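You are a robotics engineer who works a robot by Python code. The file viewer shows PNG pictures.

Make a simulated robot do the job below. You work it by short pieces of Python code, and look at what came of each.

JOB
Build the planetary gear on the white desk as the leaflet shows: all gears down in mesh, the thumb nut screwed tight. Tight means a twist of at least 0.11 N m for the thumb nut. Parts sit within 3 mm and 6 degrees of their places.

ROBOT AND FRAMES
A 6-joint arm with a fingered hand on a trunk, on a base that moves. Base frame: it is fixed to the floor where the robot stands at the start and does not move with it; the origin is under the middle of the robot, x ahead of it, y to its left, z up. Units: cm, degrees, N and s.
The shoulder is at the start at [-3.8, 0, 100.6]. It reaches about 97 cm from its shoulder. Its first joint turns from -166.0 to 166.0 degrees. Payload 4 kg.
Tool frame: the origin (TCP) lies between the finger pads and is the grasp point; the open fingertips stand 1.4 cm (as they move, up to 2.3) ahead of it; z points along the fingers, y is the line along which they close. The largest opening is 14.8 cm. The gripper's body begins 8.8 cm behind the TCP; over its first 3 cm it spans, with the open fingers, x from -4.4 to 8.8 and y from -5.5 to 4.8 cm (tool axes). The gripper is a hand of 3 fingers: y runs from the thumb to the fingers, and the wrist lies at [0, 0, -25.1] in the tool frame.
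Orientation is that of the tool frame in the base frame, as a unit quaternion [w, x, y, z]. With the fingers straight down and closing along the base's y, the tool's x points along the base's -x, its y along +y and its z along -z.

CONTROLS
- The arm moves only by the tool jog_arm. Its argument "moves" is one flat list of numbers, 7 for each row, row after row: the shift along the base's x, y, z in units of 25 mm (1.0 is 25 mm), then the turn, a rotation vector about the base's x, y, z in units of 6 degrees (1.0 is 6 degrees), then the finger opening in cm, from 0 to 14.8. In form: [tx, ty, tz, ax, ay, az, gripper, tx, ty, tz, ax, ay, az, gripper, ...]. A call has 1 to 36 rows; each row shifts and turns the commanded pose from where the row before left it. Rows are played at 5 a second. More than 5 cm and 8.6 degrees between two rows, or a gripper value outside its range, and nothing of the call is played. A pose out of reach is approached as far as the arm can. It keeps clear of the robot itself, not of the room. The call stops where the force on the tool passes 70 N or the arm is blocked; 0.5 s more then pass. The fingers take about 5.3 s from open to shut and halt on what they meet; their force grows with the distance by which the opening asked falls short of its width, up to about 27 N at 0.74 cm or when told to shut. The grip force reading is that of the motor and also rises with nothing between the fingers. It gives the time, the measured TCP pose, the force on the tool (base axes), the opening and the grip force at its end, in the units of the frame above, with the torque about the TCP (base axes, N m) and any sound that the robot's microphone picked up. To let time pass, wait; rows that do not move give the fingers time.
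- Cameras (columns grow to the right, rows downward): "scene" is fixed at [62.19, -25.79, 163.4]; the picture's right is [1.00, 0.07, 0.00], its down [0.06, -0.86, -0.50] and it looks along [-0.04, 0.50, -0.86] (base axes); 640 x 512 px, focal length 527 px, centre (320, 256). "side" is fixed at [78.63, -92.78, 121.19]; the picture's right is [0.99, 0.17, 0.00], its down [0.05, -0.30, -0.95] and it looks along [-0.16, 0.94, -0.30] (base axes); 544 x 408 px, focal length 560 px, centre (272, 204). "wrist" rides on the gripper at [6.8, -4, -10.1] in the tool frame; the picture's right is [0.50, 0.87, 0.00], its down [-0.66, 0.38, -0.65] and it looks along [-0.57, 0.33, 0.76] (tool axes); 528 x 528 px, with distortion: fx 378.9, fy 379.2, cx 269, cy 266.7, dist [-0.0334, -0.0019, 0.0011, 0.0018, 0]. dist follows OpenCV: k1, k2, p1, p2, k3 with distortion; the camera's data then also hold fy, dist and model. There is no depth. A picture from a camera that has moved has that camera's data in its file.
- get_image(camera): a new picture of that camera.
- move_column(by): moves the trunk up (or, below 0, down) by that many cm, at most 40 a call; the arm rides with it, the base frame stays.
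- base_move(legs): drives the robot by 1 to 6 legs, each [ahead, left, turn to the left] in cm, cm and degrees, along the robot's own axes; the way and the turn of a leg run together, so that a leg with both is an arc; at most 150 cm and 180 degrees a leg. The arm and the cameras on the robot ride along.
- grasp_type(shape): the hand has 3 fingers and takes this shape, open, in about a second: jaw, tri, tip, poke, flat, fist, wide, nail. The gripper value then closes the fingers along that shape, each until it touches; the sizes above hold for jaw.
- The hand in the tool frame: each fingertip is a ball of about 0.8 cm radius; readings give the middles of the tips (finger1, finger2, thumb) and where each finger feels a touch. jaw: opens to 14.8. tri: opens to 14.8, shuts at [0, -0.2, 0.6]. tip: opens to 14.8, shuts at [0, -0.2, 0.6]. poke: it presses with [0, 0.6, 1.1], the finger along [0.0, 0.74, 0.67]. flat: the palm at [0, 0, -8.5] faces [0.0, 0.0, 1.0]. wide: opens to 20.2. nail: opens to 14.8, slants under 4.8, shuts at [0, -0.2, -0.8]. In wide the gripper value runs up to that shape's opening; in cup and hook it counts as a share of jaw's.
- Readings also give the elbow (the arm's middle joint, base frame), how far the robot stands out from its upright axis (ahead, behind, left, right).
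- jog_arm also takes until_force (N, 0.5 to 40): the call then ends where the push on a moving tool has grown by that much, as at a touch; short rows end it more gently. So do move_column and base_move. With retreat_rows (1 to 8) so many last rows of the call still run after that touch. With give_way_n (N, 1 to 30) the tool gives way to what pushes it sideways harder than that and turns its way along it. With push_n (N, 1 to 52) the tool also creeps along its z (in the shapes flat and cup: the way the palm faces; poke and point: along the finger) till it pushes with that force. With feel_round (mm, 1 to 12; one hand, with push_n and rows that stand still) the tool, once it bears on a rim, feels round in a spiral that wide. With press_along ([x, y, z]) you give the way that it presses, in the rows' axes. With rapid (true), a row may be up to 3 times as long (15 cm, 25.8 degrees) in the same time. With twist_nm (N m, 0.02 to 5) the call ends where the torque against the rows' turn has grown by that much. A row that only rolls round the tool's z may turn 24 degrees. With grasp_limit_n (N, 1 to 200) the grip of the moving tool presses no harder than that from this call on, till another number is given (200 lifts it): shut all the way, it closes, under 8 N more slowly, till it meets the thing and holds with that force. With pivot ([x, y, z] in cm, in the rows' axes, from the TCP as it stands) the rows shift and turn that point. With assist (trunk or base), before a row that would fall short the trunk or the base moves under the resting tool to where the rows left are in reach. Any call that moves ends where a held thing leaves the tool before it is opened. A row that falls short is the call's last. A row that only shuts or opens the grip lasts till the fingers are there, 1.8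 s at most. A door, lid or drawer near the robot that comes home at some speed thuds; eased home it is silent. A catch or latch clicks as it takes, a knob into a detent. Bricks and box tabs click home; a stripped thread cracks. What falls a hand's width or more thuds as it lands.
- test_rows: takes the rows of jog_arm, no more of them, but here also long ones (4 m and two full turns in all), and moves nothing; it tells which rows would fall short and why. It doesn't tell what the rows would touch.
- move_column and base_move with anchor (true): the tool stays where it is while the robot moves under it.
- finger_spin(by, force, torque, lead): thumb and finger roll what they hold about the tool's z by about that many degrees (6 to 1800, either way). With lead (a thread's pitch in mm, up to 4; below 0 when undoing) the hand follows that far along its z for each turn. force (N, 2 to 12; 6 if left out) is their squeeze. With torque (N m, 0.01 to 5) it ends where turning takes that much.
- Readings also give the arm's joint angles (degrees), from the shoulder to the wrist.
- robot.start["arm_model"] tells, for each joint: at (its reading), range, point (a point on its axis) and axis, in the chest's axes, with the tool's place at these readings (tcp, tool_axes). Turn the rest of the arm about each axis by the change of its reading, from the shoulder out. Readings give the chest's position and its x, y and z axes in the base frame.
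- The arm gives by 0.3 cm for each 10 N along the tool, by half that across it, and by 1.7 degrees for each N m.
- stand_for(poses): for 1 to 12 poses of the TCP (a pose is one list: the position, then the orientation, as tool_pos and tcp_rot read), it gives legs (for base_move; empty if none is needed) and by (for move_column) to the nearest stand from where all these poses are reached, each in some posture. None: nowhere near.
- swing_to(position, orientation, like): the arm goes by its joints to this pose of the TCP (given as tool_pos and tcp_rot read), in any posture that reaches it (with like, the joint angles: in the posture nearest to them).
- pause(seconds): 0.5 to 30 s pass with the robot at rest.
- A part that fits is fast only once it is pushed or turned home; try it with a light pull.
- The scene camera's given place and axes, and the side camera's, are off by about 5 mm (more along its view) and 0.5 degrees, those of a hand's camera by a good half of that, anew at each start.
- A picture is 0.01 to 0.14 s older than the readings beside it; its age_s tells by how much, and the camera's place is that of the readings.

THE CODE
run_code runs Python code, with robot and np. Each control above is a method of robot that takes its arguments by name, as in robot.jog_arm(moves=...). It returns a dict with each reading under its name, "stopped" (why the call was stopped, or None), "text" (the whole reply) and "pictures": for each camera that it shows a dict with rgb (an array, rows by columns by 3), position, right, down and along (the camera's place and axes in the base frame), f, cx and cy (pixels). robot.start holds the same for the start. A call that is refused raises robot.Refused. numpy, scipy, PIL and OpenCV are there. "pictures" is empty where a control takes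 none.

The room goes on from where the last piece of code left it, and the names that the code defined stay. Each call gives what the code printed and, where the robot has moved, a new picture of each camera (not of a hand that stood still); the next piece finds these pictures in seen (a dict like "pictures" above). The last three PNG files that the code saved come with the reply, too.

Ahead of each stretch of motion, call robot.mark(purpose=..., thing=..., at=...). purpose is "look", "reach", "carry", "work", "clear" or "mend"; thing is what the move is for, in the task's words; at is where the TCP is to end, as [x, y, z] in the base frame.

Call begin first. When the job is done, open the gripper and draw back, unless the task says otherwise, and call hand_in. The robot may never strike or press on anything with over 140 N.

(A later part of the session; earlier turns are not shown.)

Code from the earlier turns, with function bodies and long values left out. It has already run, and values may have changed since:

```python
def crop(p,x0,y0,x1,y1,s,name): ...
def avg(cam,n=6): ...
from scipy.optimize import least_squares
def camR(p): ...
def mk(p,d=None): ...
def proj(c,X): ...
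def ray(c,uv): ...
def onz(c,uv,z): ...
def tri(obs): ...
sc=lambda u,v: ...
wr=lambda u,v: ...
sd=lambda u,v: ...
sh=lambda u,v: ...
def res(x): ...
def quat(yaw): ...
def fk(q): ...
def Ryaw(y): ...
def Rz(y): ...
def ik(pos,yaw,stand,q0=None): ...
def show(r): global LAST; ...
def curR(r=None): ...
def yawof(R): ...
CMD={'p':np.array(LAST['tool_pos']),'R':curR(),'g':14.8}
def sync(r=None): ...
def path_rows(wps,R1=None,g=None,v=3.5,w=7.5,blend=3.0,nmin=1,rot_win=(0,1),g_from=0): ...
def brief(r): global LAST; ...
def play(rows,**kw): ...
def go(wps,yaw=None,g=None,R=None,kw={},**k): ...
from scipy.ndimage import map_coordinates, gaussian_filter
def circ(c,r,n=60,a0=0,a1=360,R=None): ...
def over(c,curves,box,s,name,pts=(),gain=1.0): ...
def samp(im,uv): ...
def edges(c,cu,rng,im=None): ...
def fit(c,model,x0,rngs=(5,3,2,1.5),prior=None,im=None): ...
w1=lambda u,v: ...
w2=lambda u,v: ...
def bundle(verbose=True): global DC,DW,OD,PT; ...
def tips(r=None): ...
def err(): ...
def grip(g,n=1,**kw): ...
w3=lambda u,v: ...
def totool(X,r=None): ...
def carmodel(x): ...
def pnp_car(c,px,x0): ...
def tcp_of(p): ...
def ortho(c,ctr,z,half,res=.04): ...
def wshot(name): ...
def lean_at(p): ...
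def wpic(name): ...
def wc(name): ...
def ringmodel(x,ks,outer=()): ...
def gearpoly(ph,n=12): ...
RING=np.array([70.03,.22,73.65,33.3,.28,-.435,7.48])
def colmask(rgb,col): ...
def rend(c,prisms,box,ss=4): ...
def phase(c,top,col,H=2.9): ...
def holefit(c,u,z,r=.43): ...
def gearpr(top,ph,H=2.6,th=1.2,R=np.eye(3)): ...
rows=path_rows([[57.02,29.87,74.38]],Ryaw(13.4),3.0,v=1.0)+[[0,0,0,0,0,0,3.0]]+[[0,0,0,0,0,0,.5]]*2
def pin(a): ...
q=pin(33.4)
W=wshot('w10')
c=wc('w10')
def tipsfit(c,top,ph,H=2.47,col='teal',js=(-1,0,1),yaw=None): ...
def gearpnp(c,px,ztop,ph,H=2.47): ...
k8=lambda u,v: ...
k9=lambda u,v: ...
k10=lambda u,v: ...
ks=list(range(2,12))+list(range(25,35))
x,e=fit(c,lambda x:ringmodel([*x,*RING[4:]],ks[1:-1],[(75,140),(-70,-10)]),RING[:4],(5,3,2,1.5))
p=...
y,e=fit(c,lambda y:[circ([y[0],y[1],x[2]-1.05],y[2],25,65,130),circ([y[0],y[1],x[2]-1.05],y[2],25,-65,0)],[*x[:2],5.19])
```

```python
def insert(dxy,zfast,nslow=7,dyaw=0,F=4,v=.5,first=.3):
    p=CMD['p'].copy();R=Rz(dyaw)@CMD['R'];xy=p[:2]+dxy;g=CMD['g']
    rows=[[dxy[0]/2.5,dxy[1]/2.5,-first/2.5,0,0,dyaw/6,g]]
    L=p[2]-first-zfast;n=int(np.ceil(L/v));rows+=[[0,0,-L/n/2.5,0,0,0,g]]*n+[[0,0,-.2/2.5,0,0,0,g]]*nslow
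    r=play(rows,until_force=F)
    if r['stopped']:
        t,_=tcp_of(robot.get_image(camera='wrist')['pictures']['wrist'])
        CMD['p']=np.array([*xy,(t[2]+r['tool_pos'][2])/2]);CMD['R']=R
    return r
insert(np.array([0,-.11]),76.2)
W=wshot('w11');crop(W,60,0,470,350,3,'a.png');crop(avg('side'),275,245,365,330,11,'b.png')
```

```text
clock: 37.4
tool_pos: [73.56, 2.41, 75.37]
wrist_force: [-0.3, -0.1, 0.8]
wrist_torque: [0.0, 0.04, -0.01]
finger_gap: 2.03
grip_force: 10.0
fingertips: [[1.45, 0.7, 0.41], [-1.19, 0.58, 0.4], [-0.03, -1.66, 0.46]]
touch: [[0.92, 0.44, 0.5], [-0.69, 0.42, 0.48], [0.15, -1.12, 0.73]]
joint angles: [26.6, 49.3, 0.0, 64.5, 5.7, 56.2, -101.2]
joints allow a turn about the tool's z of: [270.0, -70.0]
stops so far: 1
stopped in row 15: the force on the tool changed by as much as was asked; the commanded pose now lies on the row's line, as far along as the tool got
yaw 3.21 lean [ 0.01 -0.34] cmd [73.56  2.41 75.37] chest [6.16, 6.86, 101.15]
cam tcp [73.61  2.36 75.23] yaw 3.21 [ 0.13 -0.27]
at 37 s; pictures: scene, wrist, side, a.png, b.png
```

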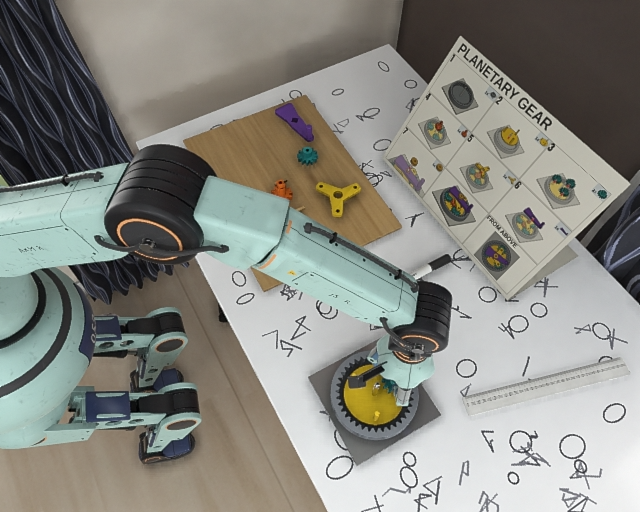

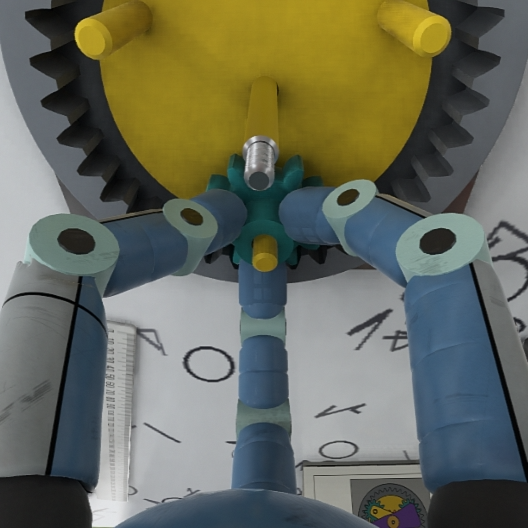

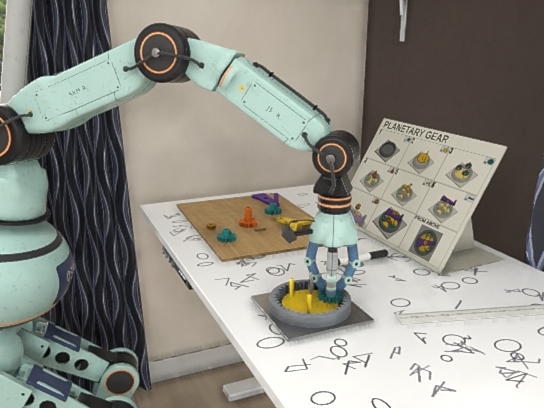

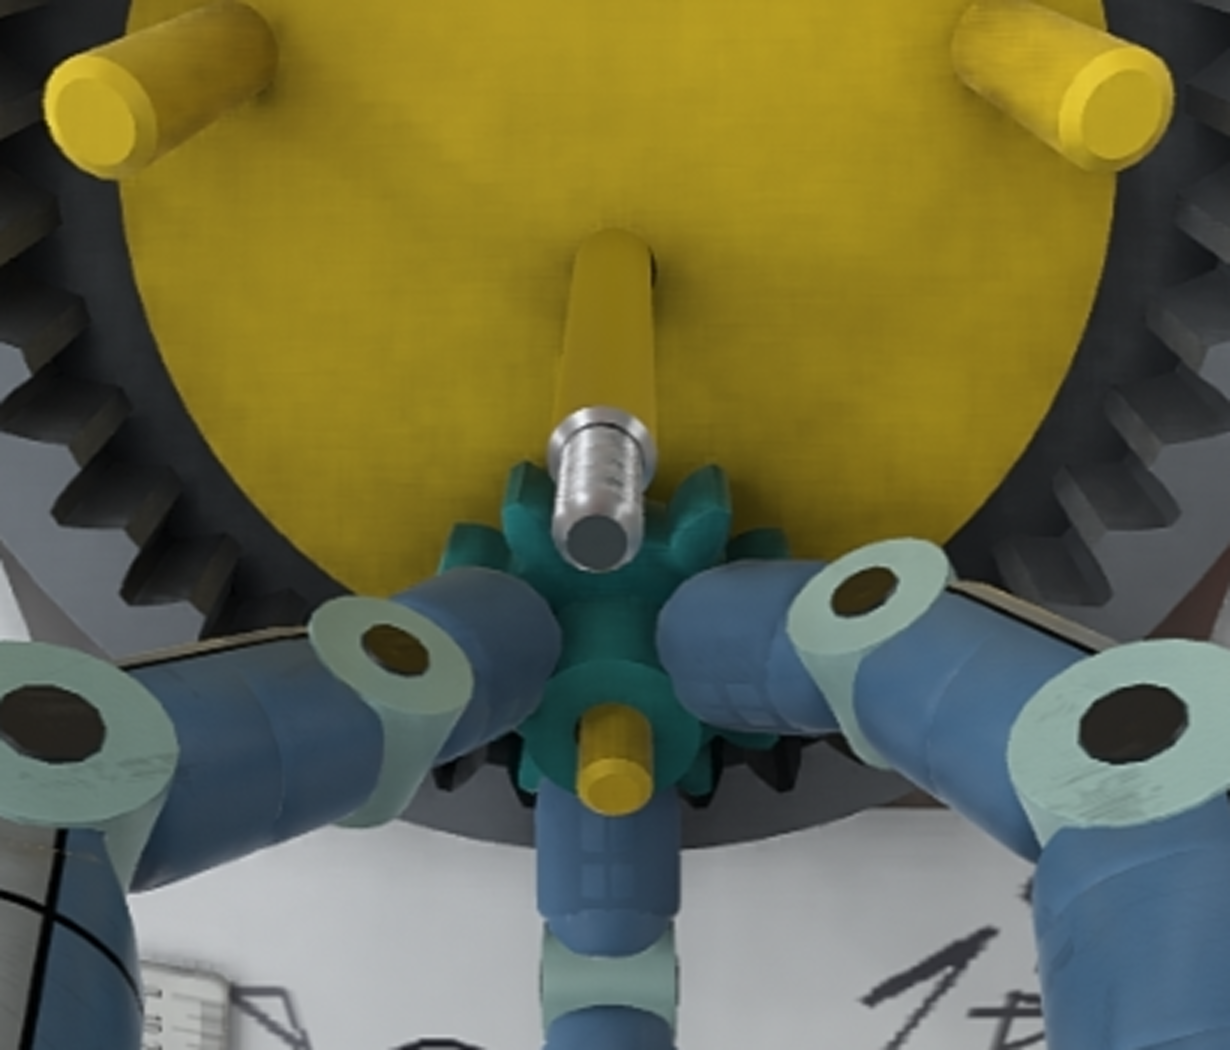

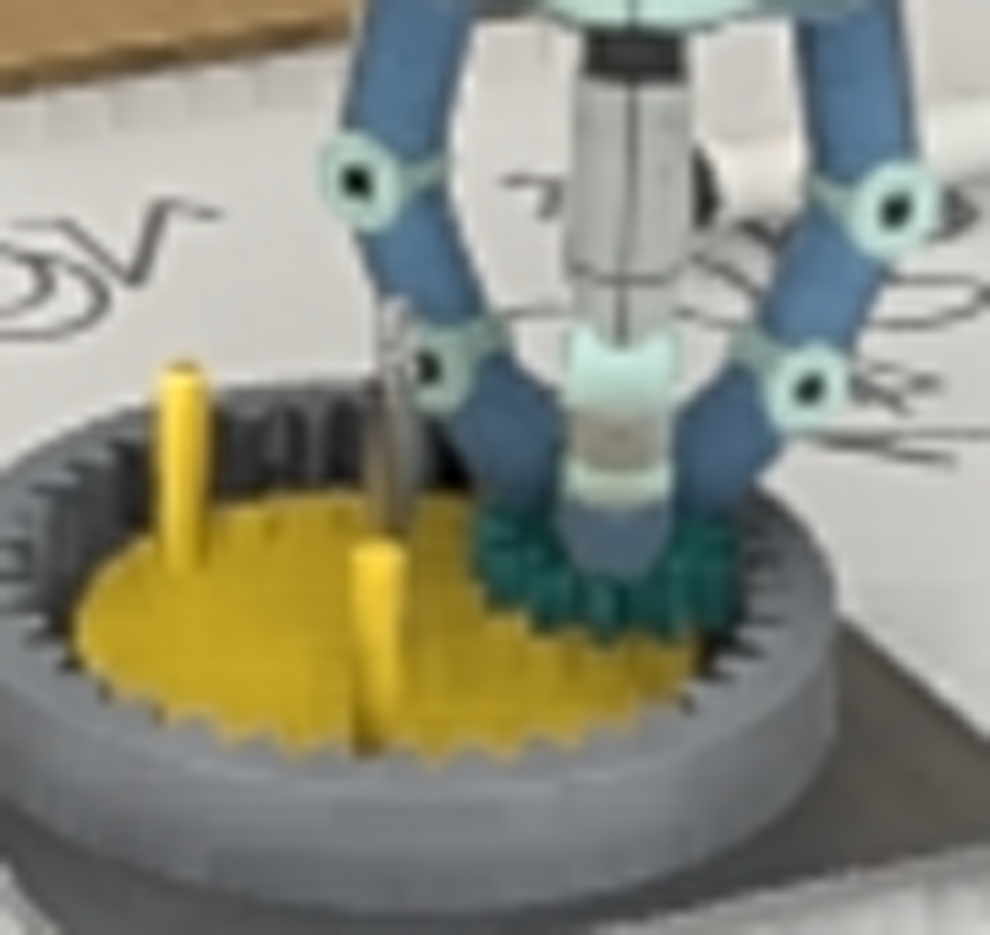

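```python
robot.mark(purpose='clear',thing='planet gear',at=[73.5,2.4,81])
grip(3.2)
robot.mark(purpose='reach',thing='planet gear',at=[46.5,30.65,74.5])
p=CMD['p'].copy()
go([[p[0],p[1],83],[46.52,30.65,81],[46.52,30.65,76.3]],yaw=14,blend=3.5,rot_win=(.25,.9))
W=wshot('w12');c=wc('w12')
def findhole(c,ztop,guess=None):
    u=proj(c,[*(CMD['p'][:2] if guess is None else guess),ztop]);g=gaussian_filter(c['rgb'].astype(float).sum(2),4)
    x0,y0=int(u[0])-16,int(u[1])-16;k=np.unravel_index(g[y0:y0+32,x0:x0+32].argmin(),(32,32))
    uu=np.array([x0+k[1],y0+k[0]+2.]);p=onz(c,uu,ztop)
    x,e=fit(c,lambda x:[circ([x[0],x[1],ztop],.43,30)],p[:2],(6,4,2,1.5));return x,e
h,e=findhole(c,74.26);print(h,e,phase(c,[*h,74.26],'teal',2.5))
crop(W,150,80,390,340,5,'a.png');crop(avg('scene'),320,340,430,445,9,'b.png')
```

```text
clock: 38.7
tool_pos: [73.56, 2.41, 75.37]
wrist_force: [-0.1, -0.3, 0.2]
mean force: [0.01, 0.02, 1.17]
wrist_torque: [-0.02, -0.02, -0.04]
finger_gap: 3.09
grip_force: 0.1
fingertips: [[1.73, 0.88, 0.54], [-1.74, 0.87, 0.47], [-0.02, -2.2, 0.52]]
touch: [-, -, [0.1, -2.44, 1.4]]
joint angles: [26.6, 49.3, 0.0, 64.5, 5.8, 56.2, -101.2]
joints allow a turn about the tool's z of: [270.0, -70.0]
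stops so far: 1
yaw 3.21 lean [-0.11 -0.23] cmd [73.54  2.42 75.3 ] chest [6.16, 6.86, 101.15]
clock: 42.9
tool_pos: [46.55, 30.59, 76.24]
wrist_force: [-0.5, 0.5, 1.0]
wrist_torque: [0.0, 0.03, 0.01]
finger_gap: 3.18
grip_force: 0.0
fingertips: [[2.04, 1.16, 0.59], [-2.01, 1.14, 0.58], [0.02, -2.31, 0.62]]
joint angles: [-10.0, 22.6, 0.0, 117.3, -4.4, 29.0, -68.9]
joints allow a turn about the tool's z of: [240.0, -100.0]
stops so far: 1
yaw 13.89 lean [ 0.14 -0.21] cmd [46.52 30.65 76.3 ] chest [6.17, 6.87, 101.16]
cam tcp [46.6  30.74 76.29] yaw 13.92 [ 0.24 -0.13]
[46.54 30.56] 0.09868085414065697 (array([46.53, 30.57]), np.float64(14.389785834087581), np.float64(515.9100540500522), np.float64(2152.5160886783888))
at 43 s; pictures: scene, wrist, side, a.png, b.png
```

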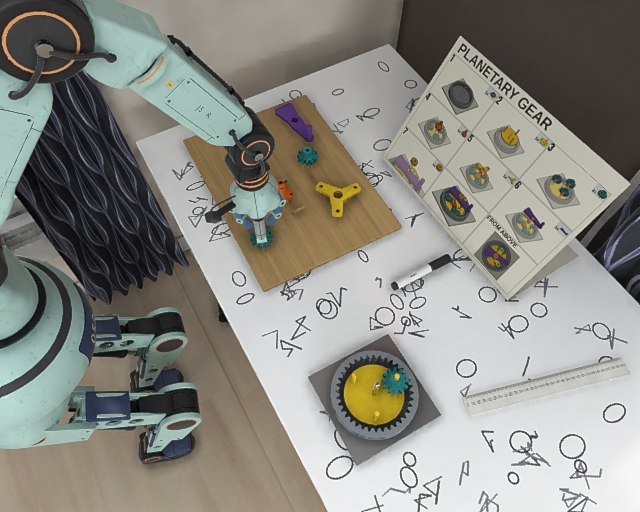

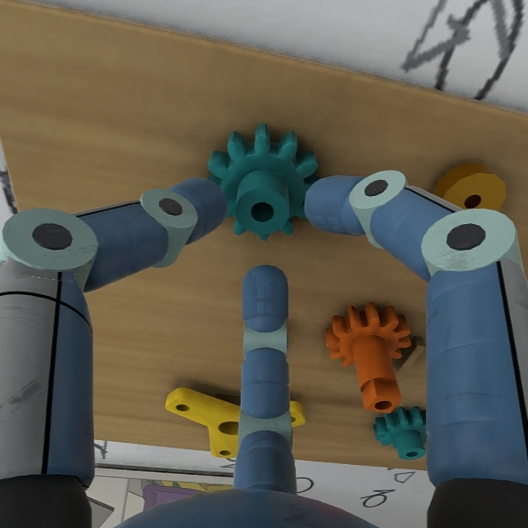

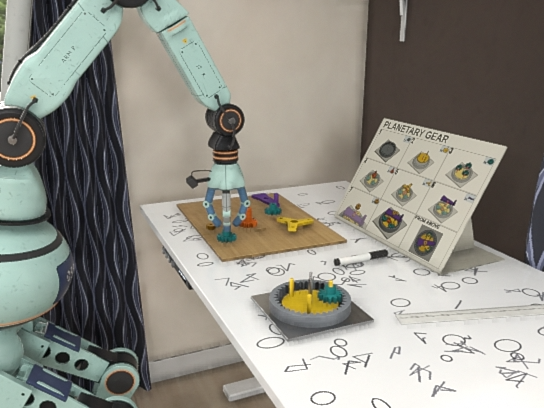

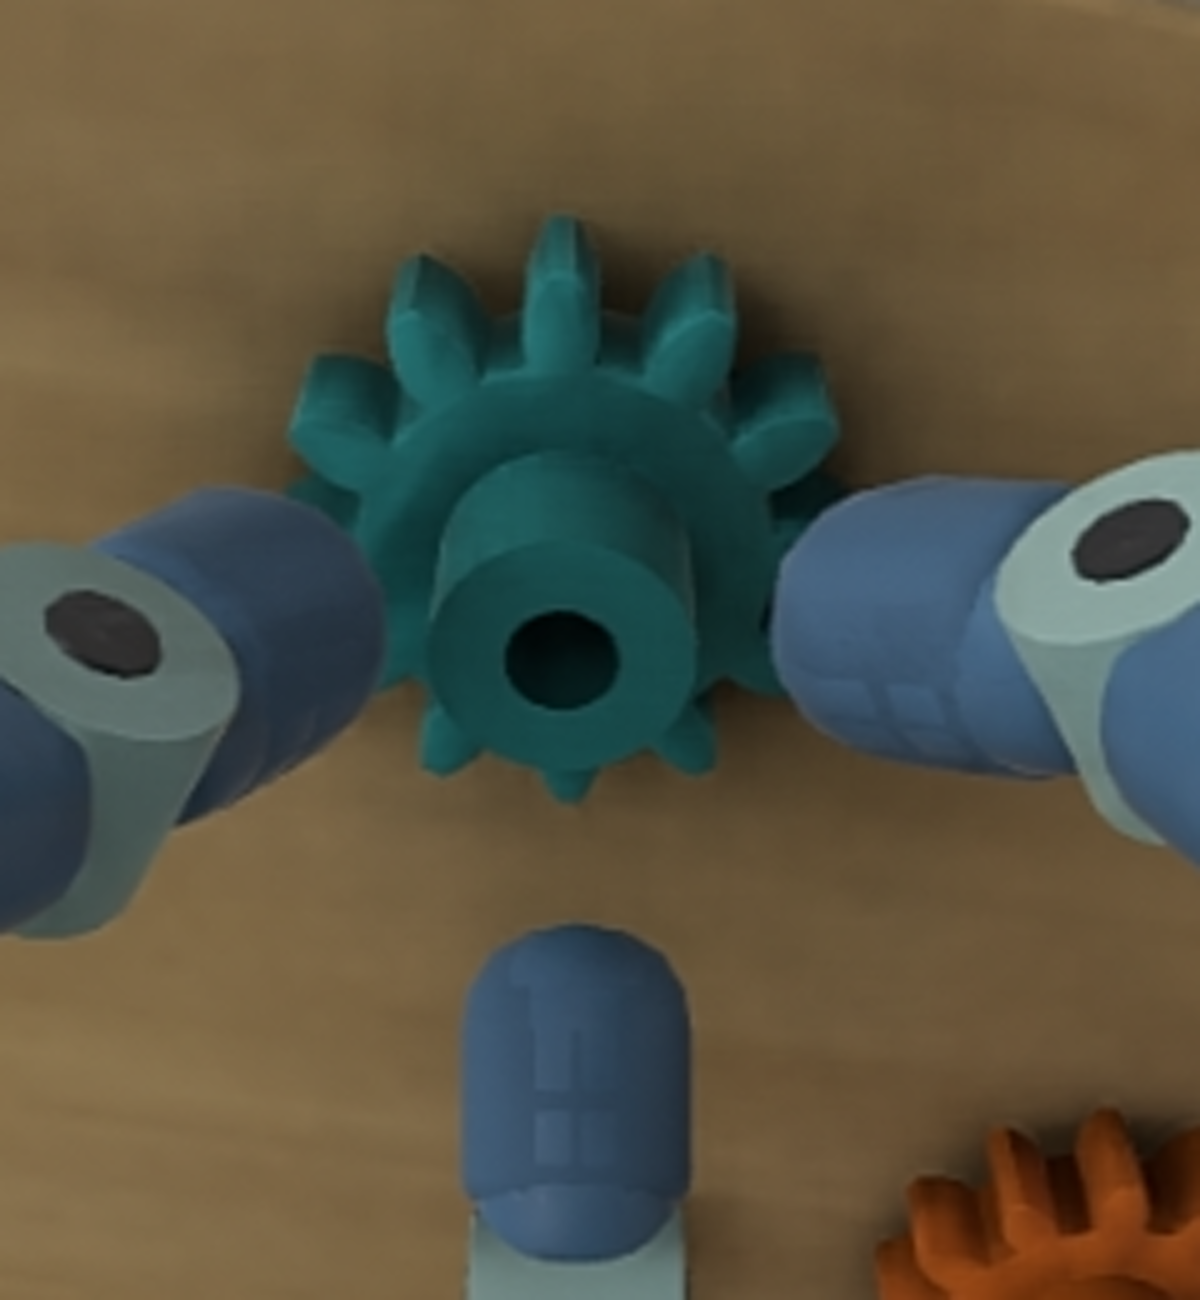

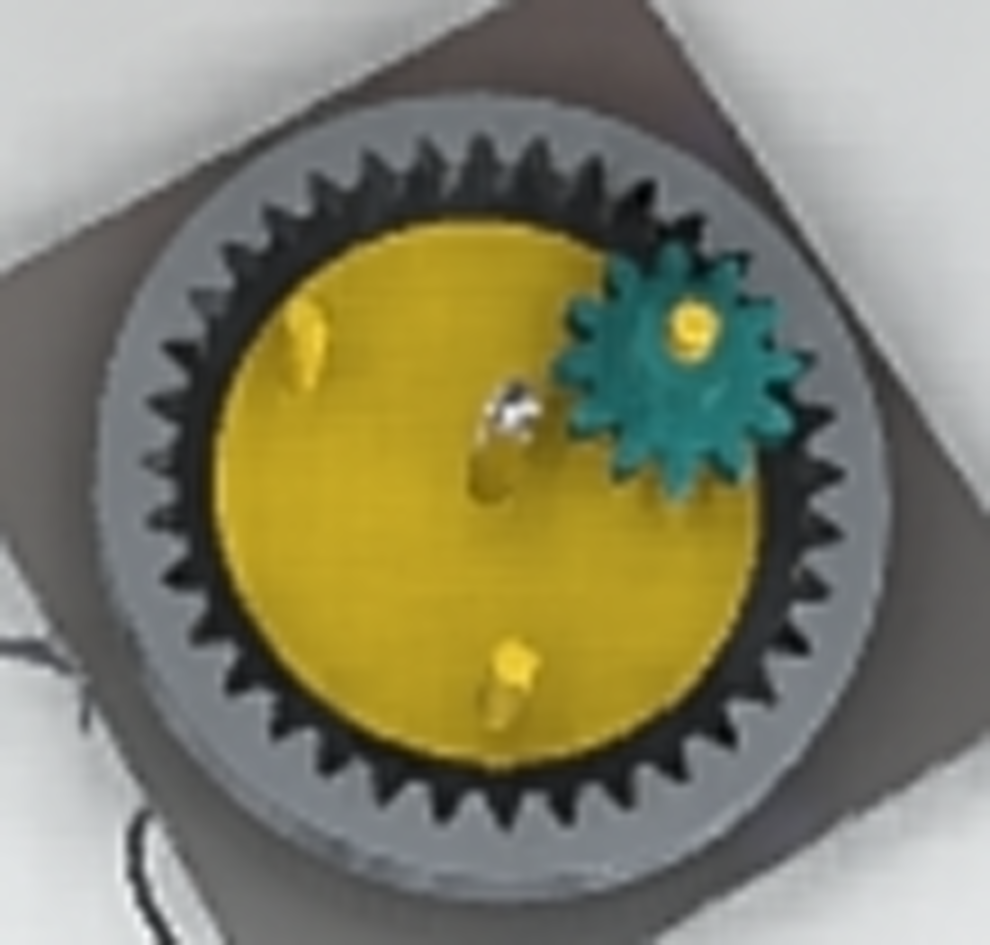

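```python
rows=path_rows([[46.52,30.51,74.46]],Ryaw(14.4),3.2,v=1.0)+[[0,0,0,0,0,0,.5]]*2
play(rows,grasp_limit_n=10)
assert 1.6<LAST['finger_gap']<2.3 and LAST['grip_force']>7
q=pin(273.4)-[.03,.12]
robot.mark(purpose='carry',thing='planet gear',at=[*q,75.4])
p=CMD['p'].copy()
go([[p[0],p[1],81.5],[*q,83],[*q,79.7]],yaw=3.3,blend=4,rot_win=(.2,.9))
W=wshot('w13');c=wc('w13');crop(W,60,0,528,350,3,'a.png');crop(avg('side'),265,225,365,330,10,'b.png')
```

```text
clock: 44.5
tool_pos: [46.64, 30.57, 74.46]
wrist_force: [0.1, -0.2, 1.3]
mean force: [0.25, -0.06, 1.94]
wrist_torque: [0.05, -0.01, -0.04]
finger_gap: 2.12
grip_force: 7.4
fingertips: [[1.44, 0.78, 0.41], [-1.38, 0.76, 0.54], [0.04, -1.35, 0.4]]
touch: [[0.98, 0.51, 0.54], [-1.12, 0.73, 1.32], [0.16, -0.94, 0.61]]
joint angles: [-9.8, 24.9, 0.0, 117.4, -4.6, 26.6, -69.4]
joints allow a turn about the tool's z of: [240.0, -100.0]
stops so far: 1
yaw 14.48 lean [ 0.13 -0.1 ] cmd [46.52 30.51 74.46] chest [6.16, 6.85, 101.15]
clock: 48.7
tool_pos: [70.3, -4.07, 79.71]
wrist_force: [0.3, -0.4, -1.1]
wrist_torque: [-0.04, -0.01, -0.02]
finger_gap: 1.99
grip_force: 7.7
fingertips: [[1.44, 0.83, 0.48], [-1.38, 0.76, 0.54], [0.04, -1.35, 0.4]]
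touch: [[0.93, 0.62, 0.51], [-0.99, 0.5, 0.61], [0.02, -0.79, 0.51]]
joint angles: [33.4, 42.4, 0.0, 72.0, 7.4, 56.3, -109.0]
joints allow a turn about the tool's z of: [280.0, -60.0]
stops so far: 1
yaw 3.44 lean [0. 0.] cmd [70.25 -4.09 79.7 ] chest [6.17, 6.85, 101.16]
cam tcp [70.43 -4.11 79.6 ] yaw 3.36 [0.1  0.07]
at 49 s; pictures: scene, wrist, side, a.png, b.png
```

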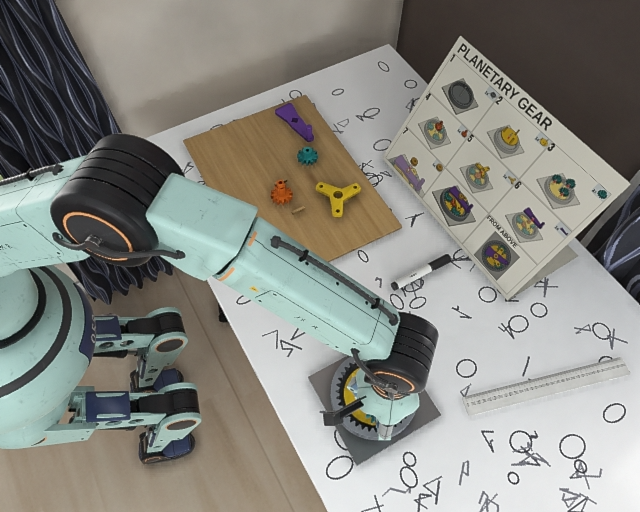

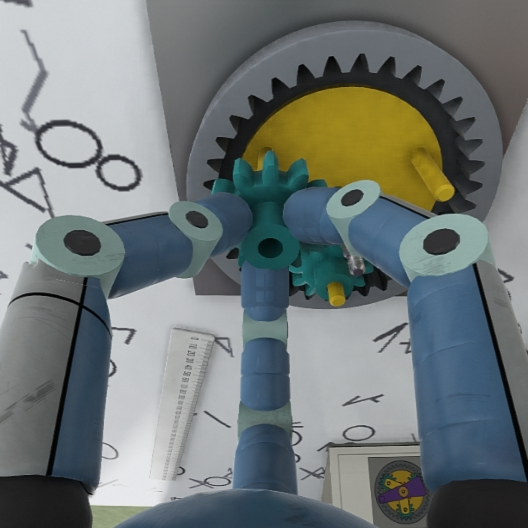

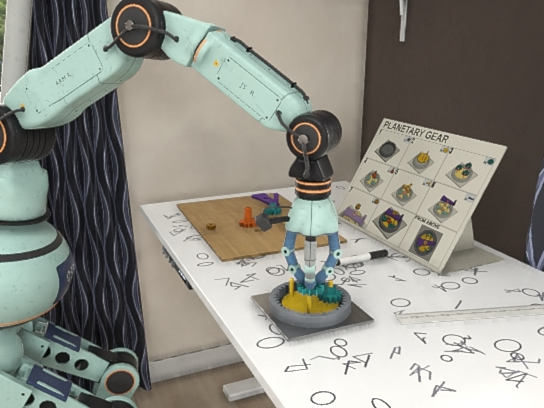

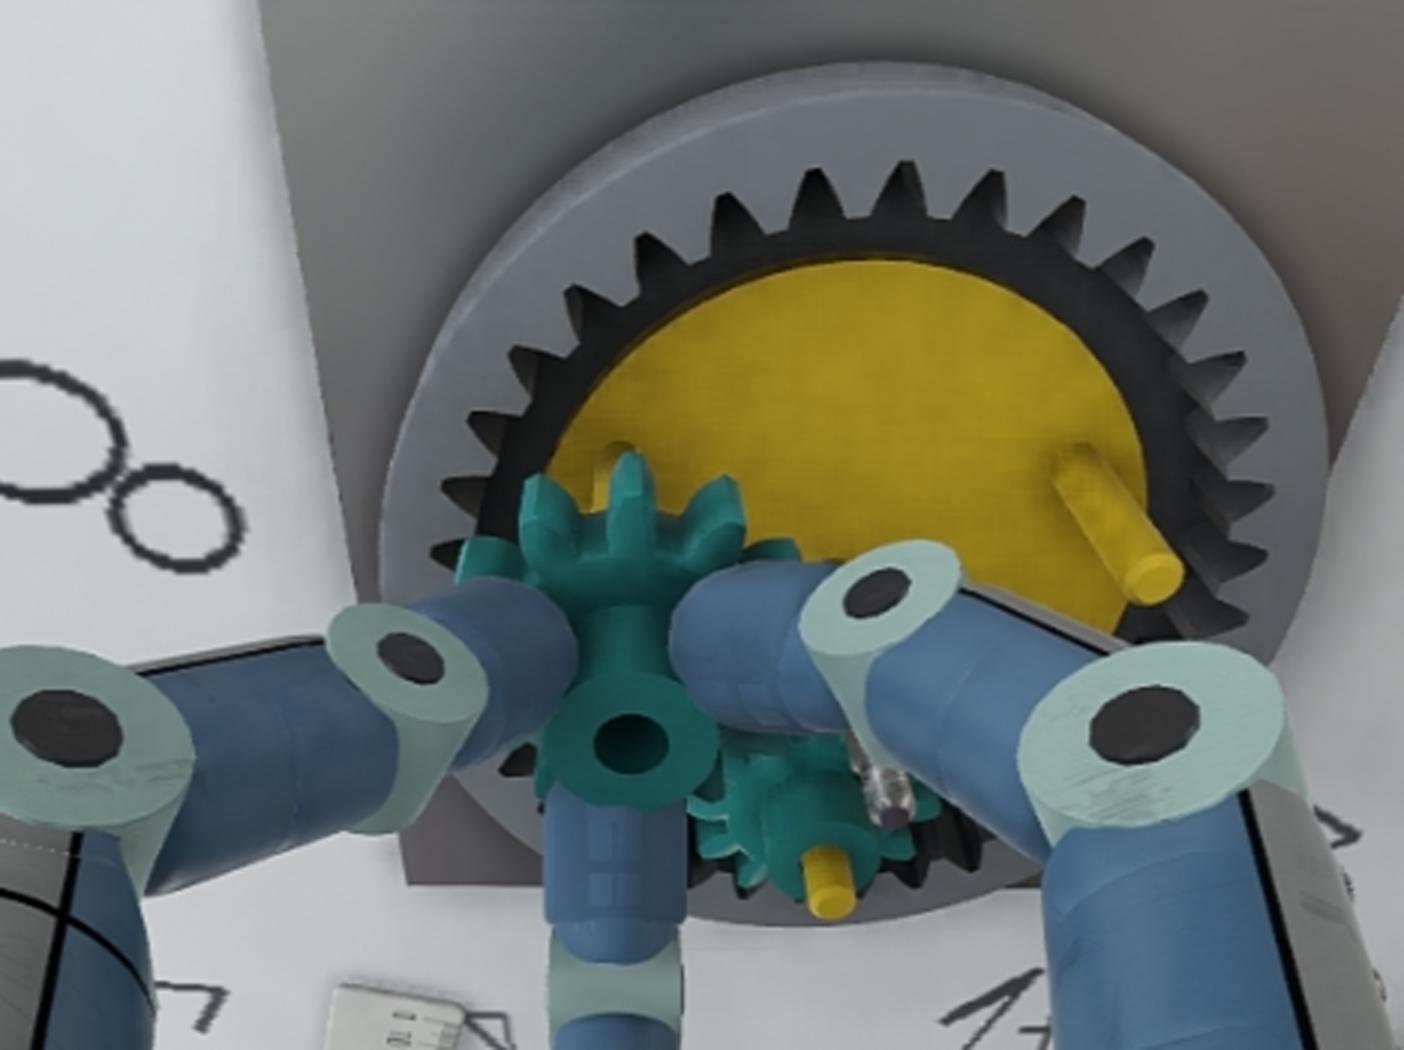

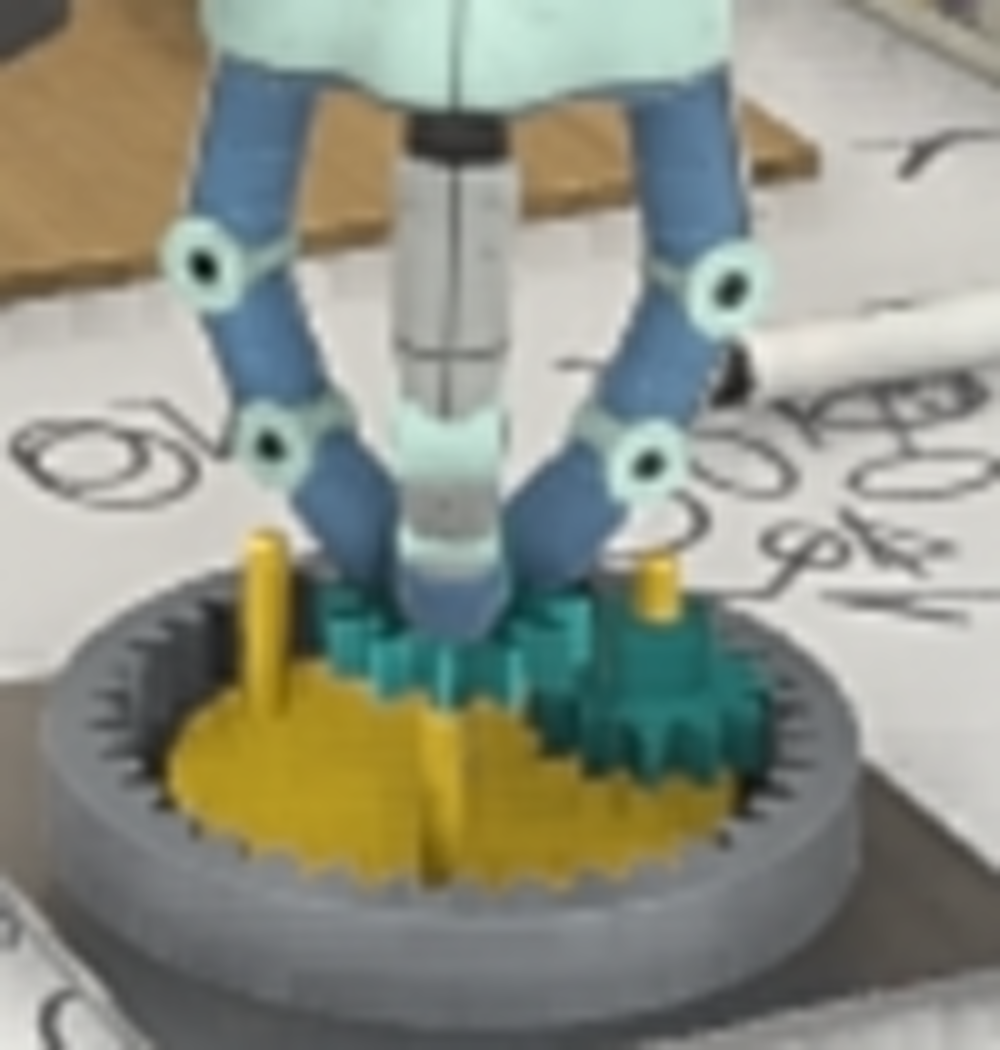

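```python
k=lambda u,v:(60+u/3,v/3)
for z in(79.42,79.55):print(gearpnp(c,[k(631,744),k(535,474),k(631,452),k(728,476)],z,33))
ks=list(range(9,26));x,e=fit(c,lambda x:ringmodel([*x,*RING[4:]],ks,[(115,170)]),RING[:4],(5,3,2,1.5));print(x,e)
pp=[onz(c,u,x[2]+2.45) for u in(k(832,903),k(1157,579))]
for p in pp:
    d=p-x[:3];print(p,np.hypot(*d[:2]),np.degrees(np.arctan2(d[1],d[0])))
print('third',pp[0]+Rz(60)@(pp[1]-pp[0]))
print('foot',onz(c,k(620,440),x[2]-1.05)+Rz(33)@[.4,0,0])
print('shaft',onz(c,k(893,816),78.6))
```

```text
('top', array([70.36, -3.77, 79.42]), 'bottom', array([70.37, -3.79, 32.81]), 'phase if upright 33.4', 'dist 2.23', 'span 2.297')
('top', array([70.27, -3.82, 79.55]), 'bottom', array([70.32, -3.82, 32.81]), 'phase if upright 33.4', 'dist 2.19', 'span 2.274')
[69.96  0.11 73.71 33.29] 0.18711621052251975
[73.41  2.36 76.16] 4.120284746225314 33.1760625317469
[66.18  2.   76.16] 4.228282730953733 153.48739002419538
third [70.11 -4.08 76.16]
foot [70.15 -4.1  72.66]
shaft [69.99  0.08 78.6 ]
at 49 s; pictures: none, as the robot has not moved
```

```python
insert(np.array([-.18,-.28]),75.8,dyaw=.2,nslow=5)
W=wshot('w14');crop(W,60,0,528,380,3,'a.png');crop(avg('side'),265,245,365,330,11,'b.png')
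```

```text
clock: 51.1
tool_pos: [70.09, -4.27, 76.43]
wrist_force: [0.1, 0.0, 0.6]
wrist_torque: [-0.01, -0.03, 0.01]
finger_gap: 2.0
grip_force: 9.1
fingertips: [[1.34, 0.84, 0.36], [-1.38, 0.76, 0.54], [0.04, -1.23, 0.36]]
touch: [[0.97, 0.48, 0.42], [-0.94, 0.52, 0.62], [0.0, -0.81, 0.52]]
joint angles: [33.4, 44.9, 0.0, 73.1, 7.7, 52.7, -109.5]
joints allow a turn about the tool's z of: [280.0, -60.0]
stops so far: 1
stopped in row 10: the force on the tool changed by as much as was asked; the commanded pose now lies on the row's line, as far along as the tool got
yaw 3.44 lean [ 0.12 -0.11] cmd [70.09 -4.27 76.43] chest [6.16, 6.86, 101.15]
cam tcp [70.1  -4.47 76.37] yaw 3.39 [ 0.26 -0.05]
at 51 s; pictures: scene, wrist, side, a.png, b.png
```

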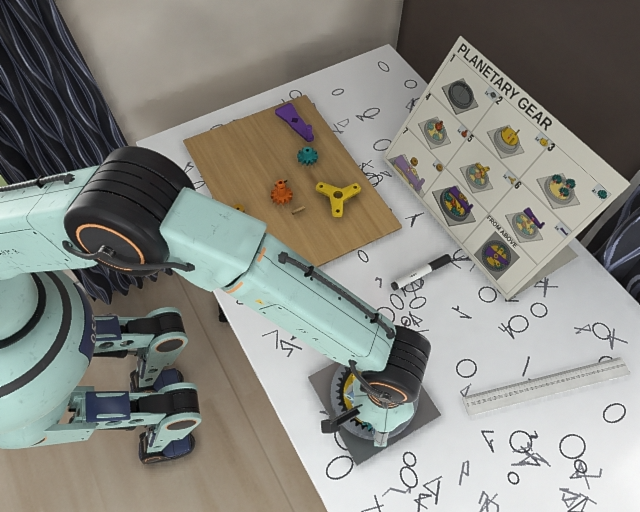

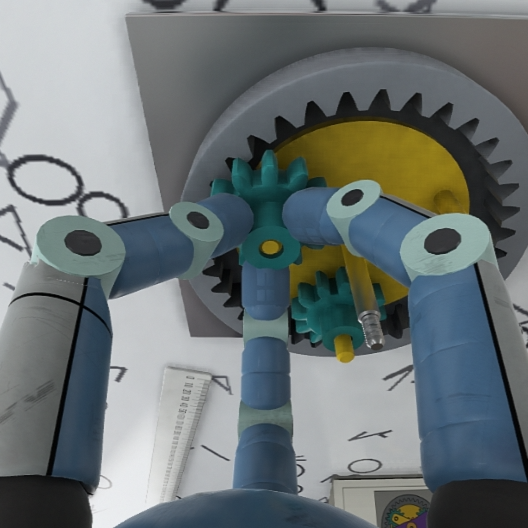

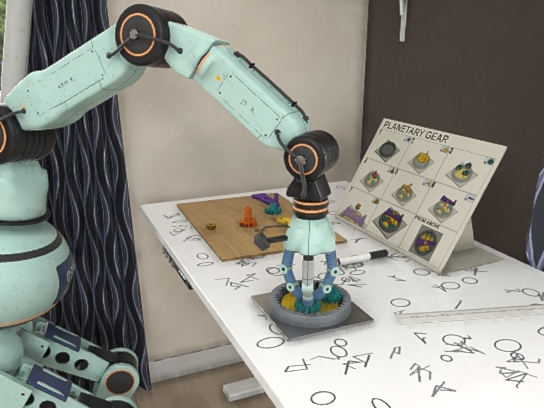

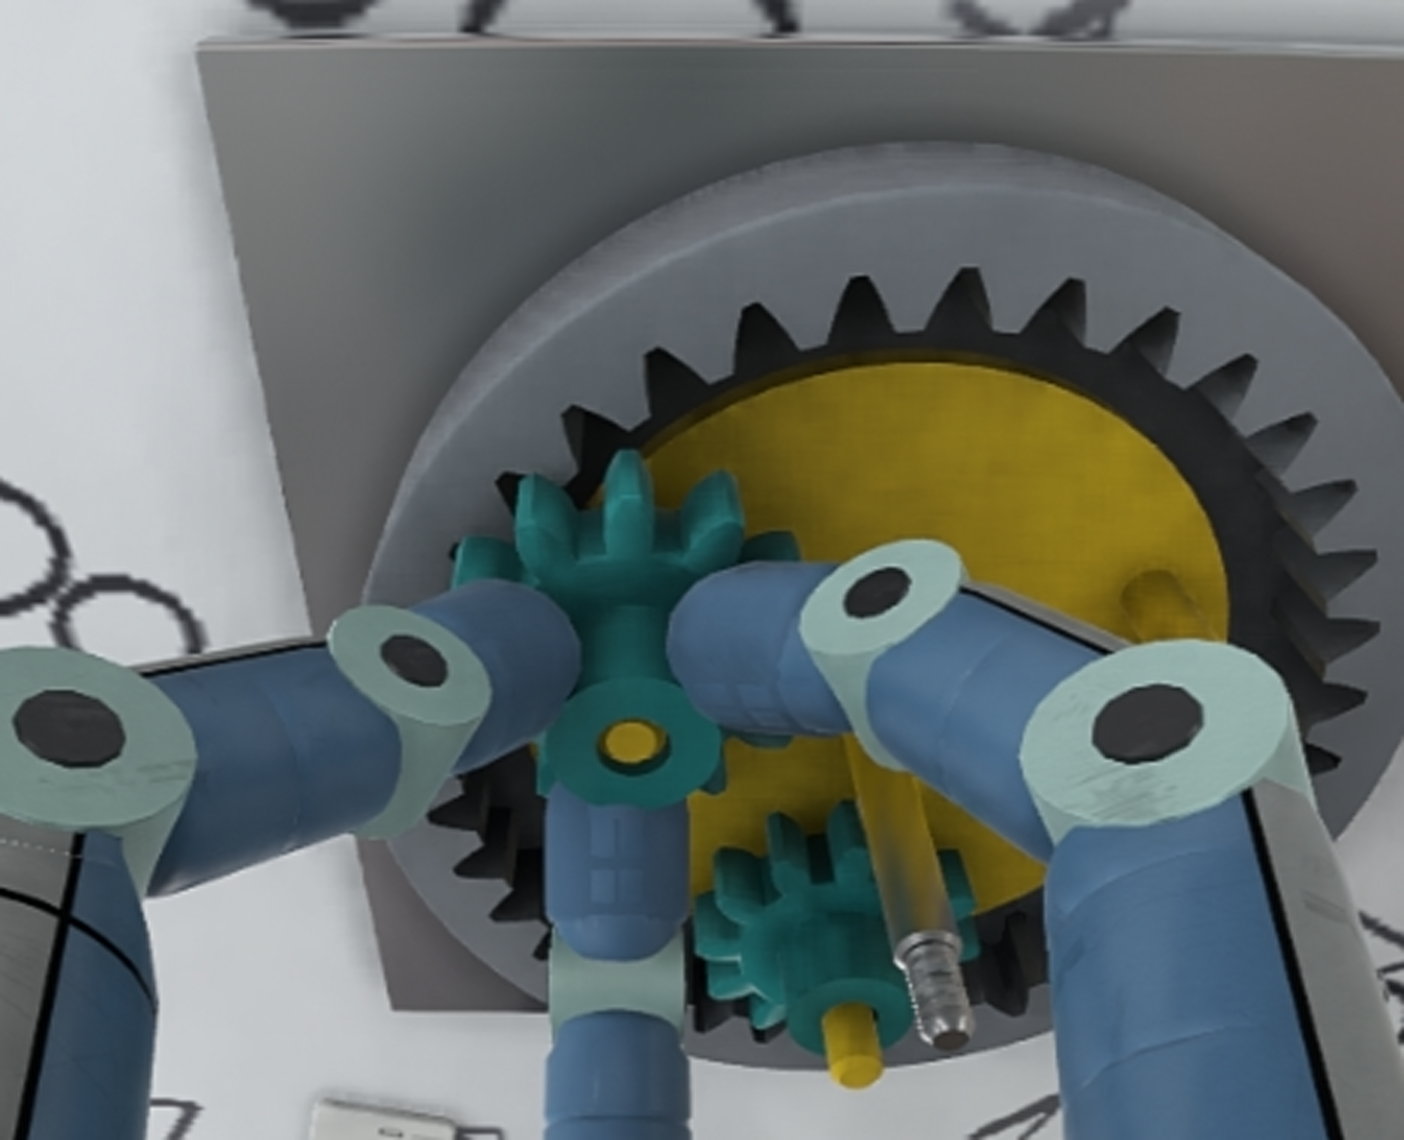

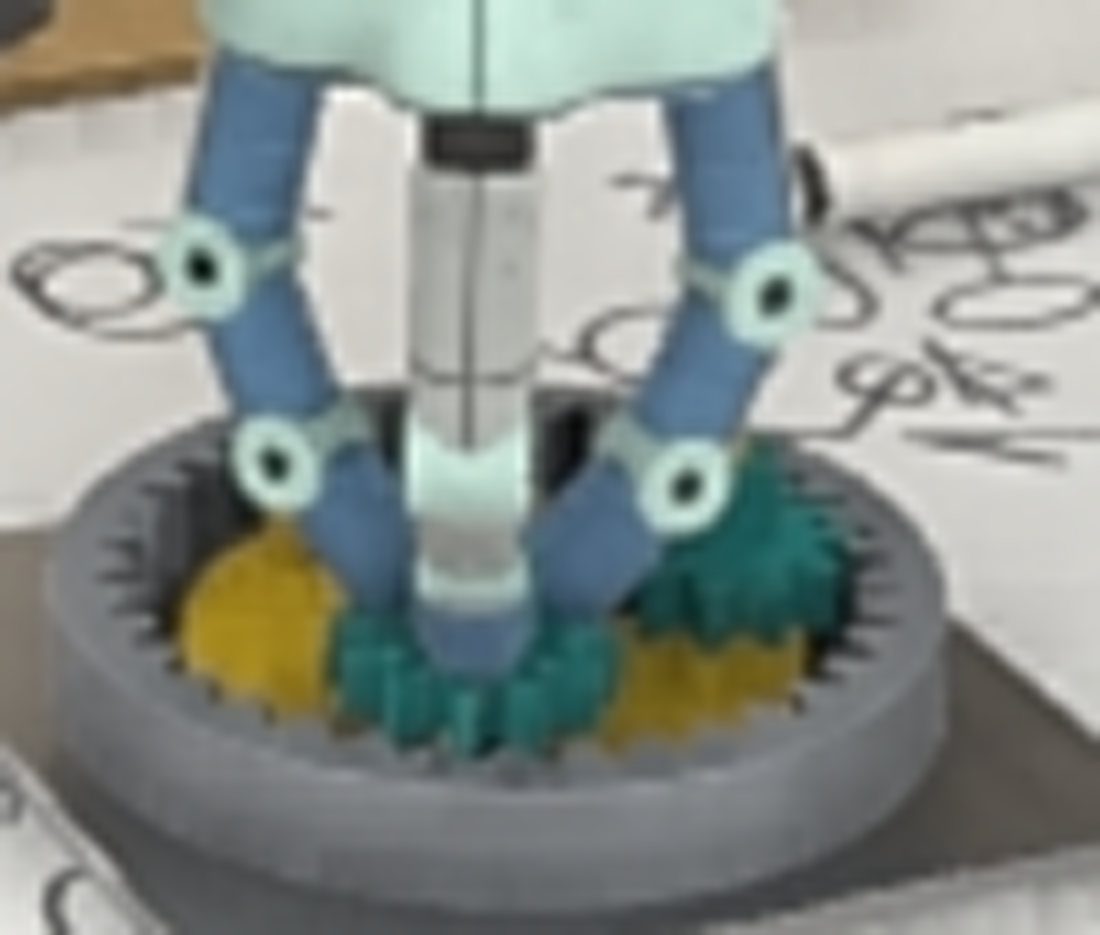

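```python
c=wc('w14')
ks=list(range(10,22))+[29,30,31];x,e=fit(c,lambda x:ringmodel([*x,*RING[4:]],ks,[]),RING[:4],(5,3,2,1.5));print(x,e)
print(gearpnp(c,[k(634,744),k(531,473),k(626,450),k(723,471)],x[2]+2.5,33))
pp=[onz(c,u,x[2]+2.45) for u in(k(856,1073),k(633,742))]
for p in pp:
    d=p-x[:3];print(p,np.hypot(*d[:2]),np.degrees(np.arctan2(d[1],d[0])))
g=gearpnp(c,[k(634,744),k(531,473),k(626,450),k(723,471)],x[2]+2.5,33)
pr=gearpr(g[1],g[3][2],2.5,1.1)
over(c,[pr[0][0],pr[0][1],np.concatenate(ringmodel([*x,*RING[4:]],range(18,32)))],(170,110,350,300),7,'a.png',gain=1.5);print(CMD['p'])
```

```text
[70.03  0.12 73.69 33.35] 0.20175521807182834
('top', array([70.11, -4.05, 76.19]), 'bottom', array([70.14, -4.11, 34.26]), 'phase if upright 35.9', 'dist 2.24', 'span 2.269')
[73.46  2.2  76.14] 4.009611979861971 31.29370007998116
[70.13 -4.05 76.14] 4.171968465044068 -88.73934288578593
[70.07 -4.37 76.4 ]
at 51 s; pictures: a.png
```

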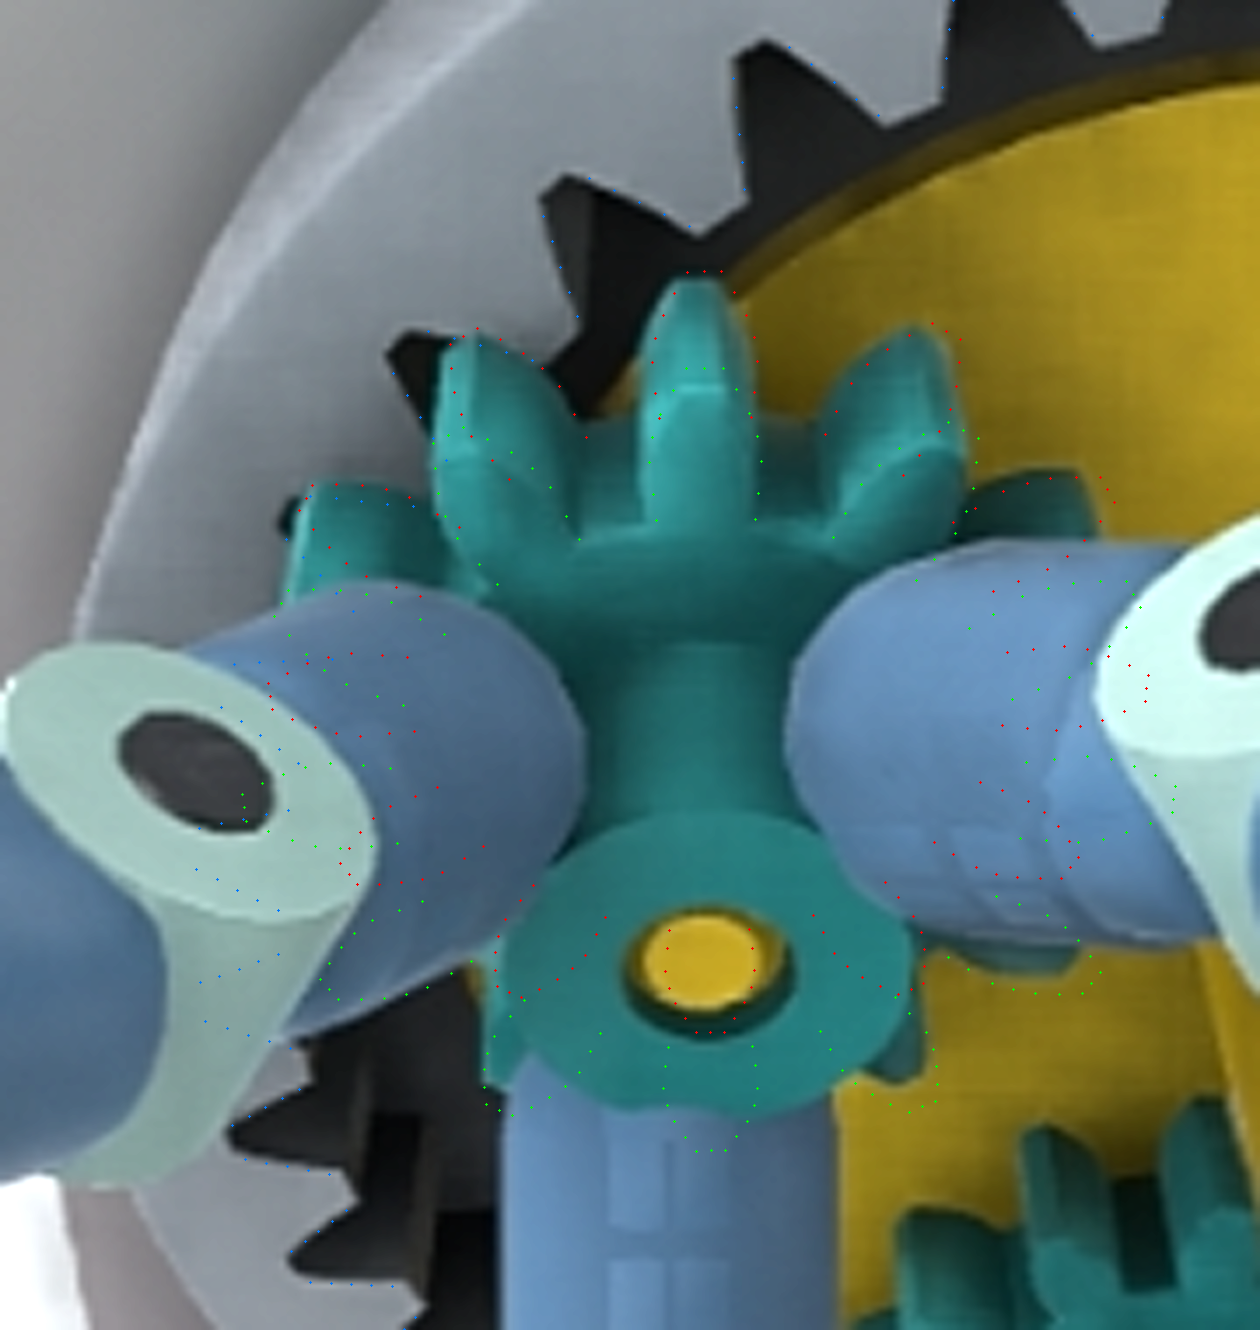

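```python
insert(np.array([.15,.04]),76.0,dyaw=-.8,nslow=6,first=0,v=.2)
W=wshot('w15');crop(W,60,0,528,400,3,'a.png');crop(avg('side'),265,245,365,330,11,'b.png')
```

```text
clock: 53.5
tool_pos: [70.43, -4.32, 75.31]
wrist_force: [-0.7, -0.5, 0.6]
wrist_torque: [-0.03, -0.02, -0.02]
finger_gap: 2.09
grip_force: 10.3
fingertips: [[1.39, 0.66, 0.45], [-1.27, 0.77, 0.35], [0.06, -1.35, 0.39]]
touch: [[0.89, 0.49, 0.42], [-0.83, 0.62, 0.64], [0.04, -0.76, 0.41]]
joint angles: [33.2, 46.2, 0.0, 72.5, 7.8, 51.9, -109.0]
joints allow a turn about the tool's z of: [280.0, -60.0]
stops so far: 1
stopped in row 9: the force on the tool changed by as much as was asked; the commanded pose now lies on the row's line, as far along as the tool got
yaw 2.86 lean [0.23 0.01] cmd [70.43 -4.32 75.31] chest [6.16, 6.86, 101.15]
cam tcp [70.31 -4.35 75.29] yaw 2.93 [0.15 0.05]
at 53 s; pictures: scene, wrist, side, a.png, b.png
```

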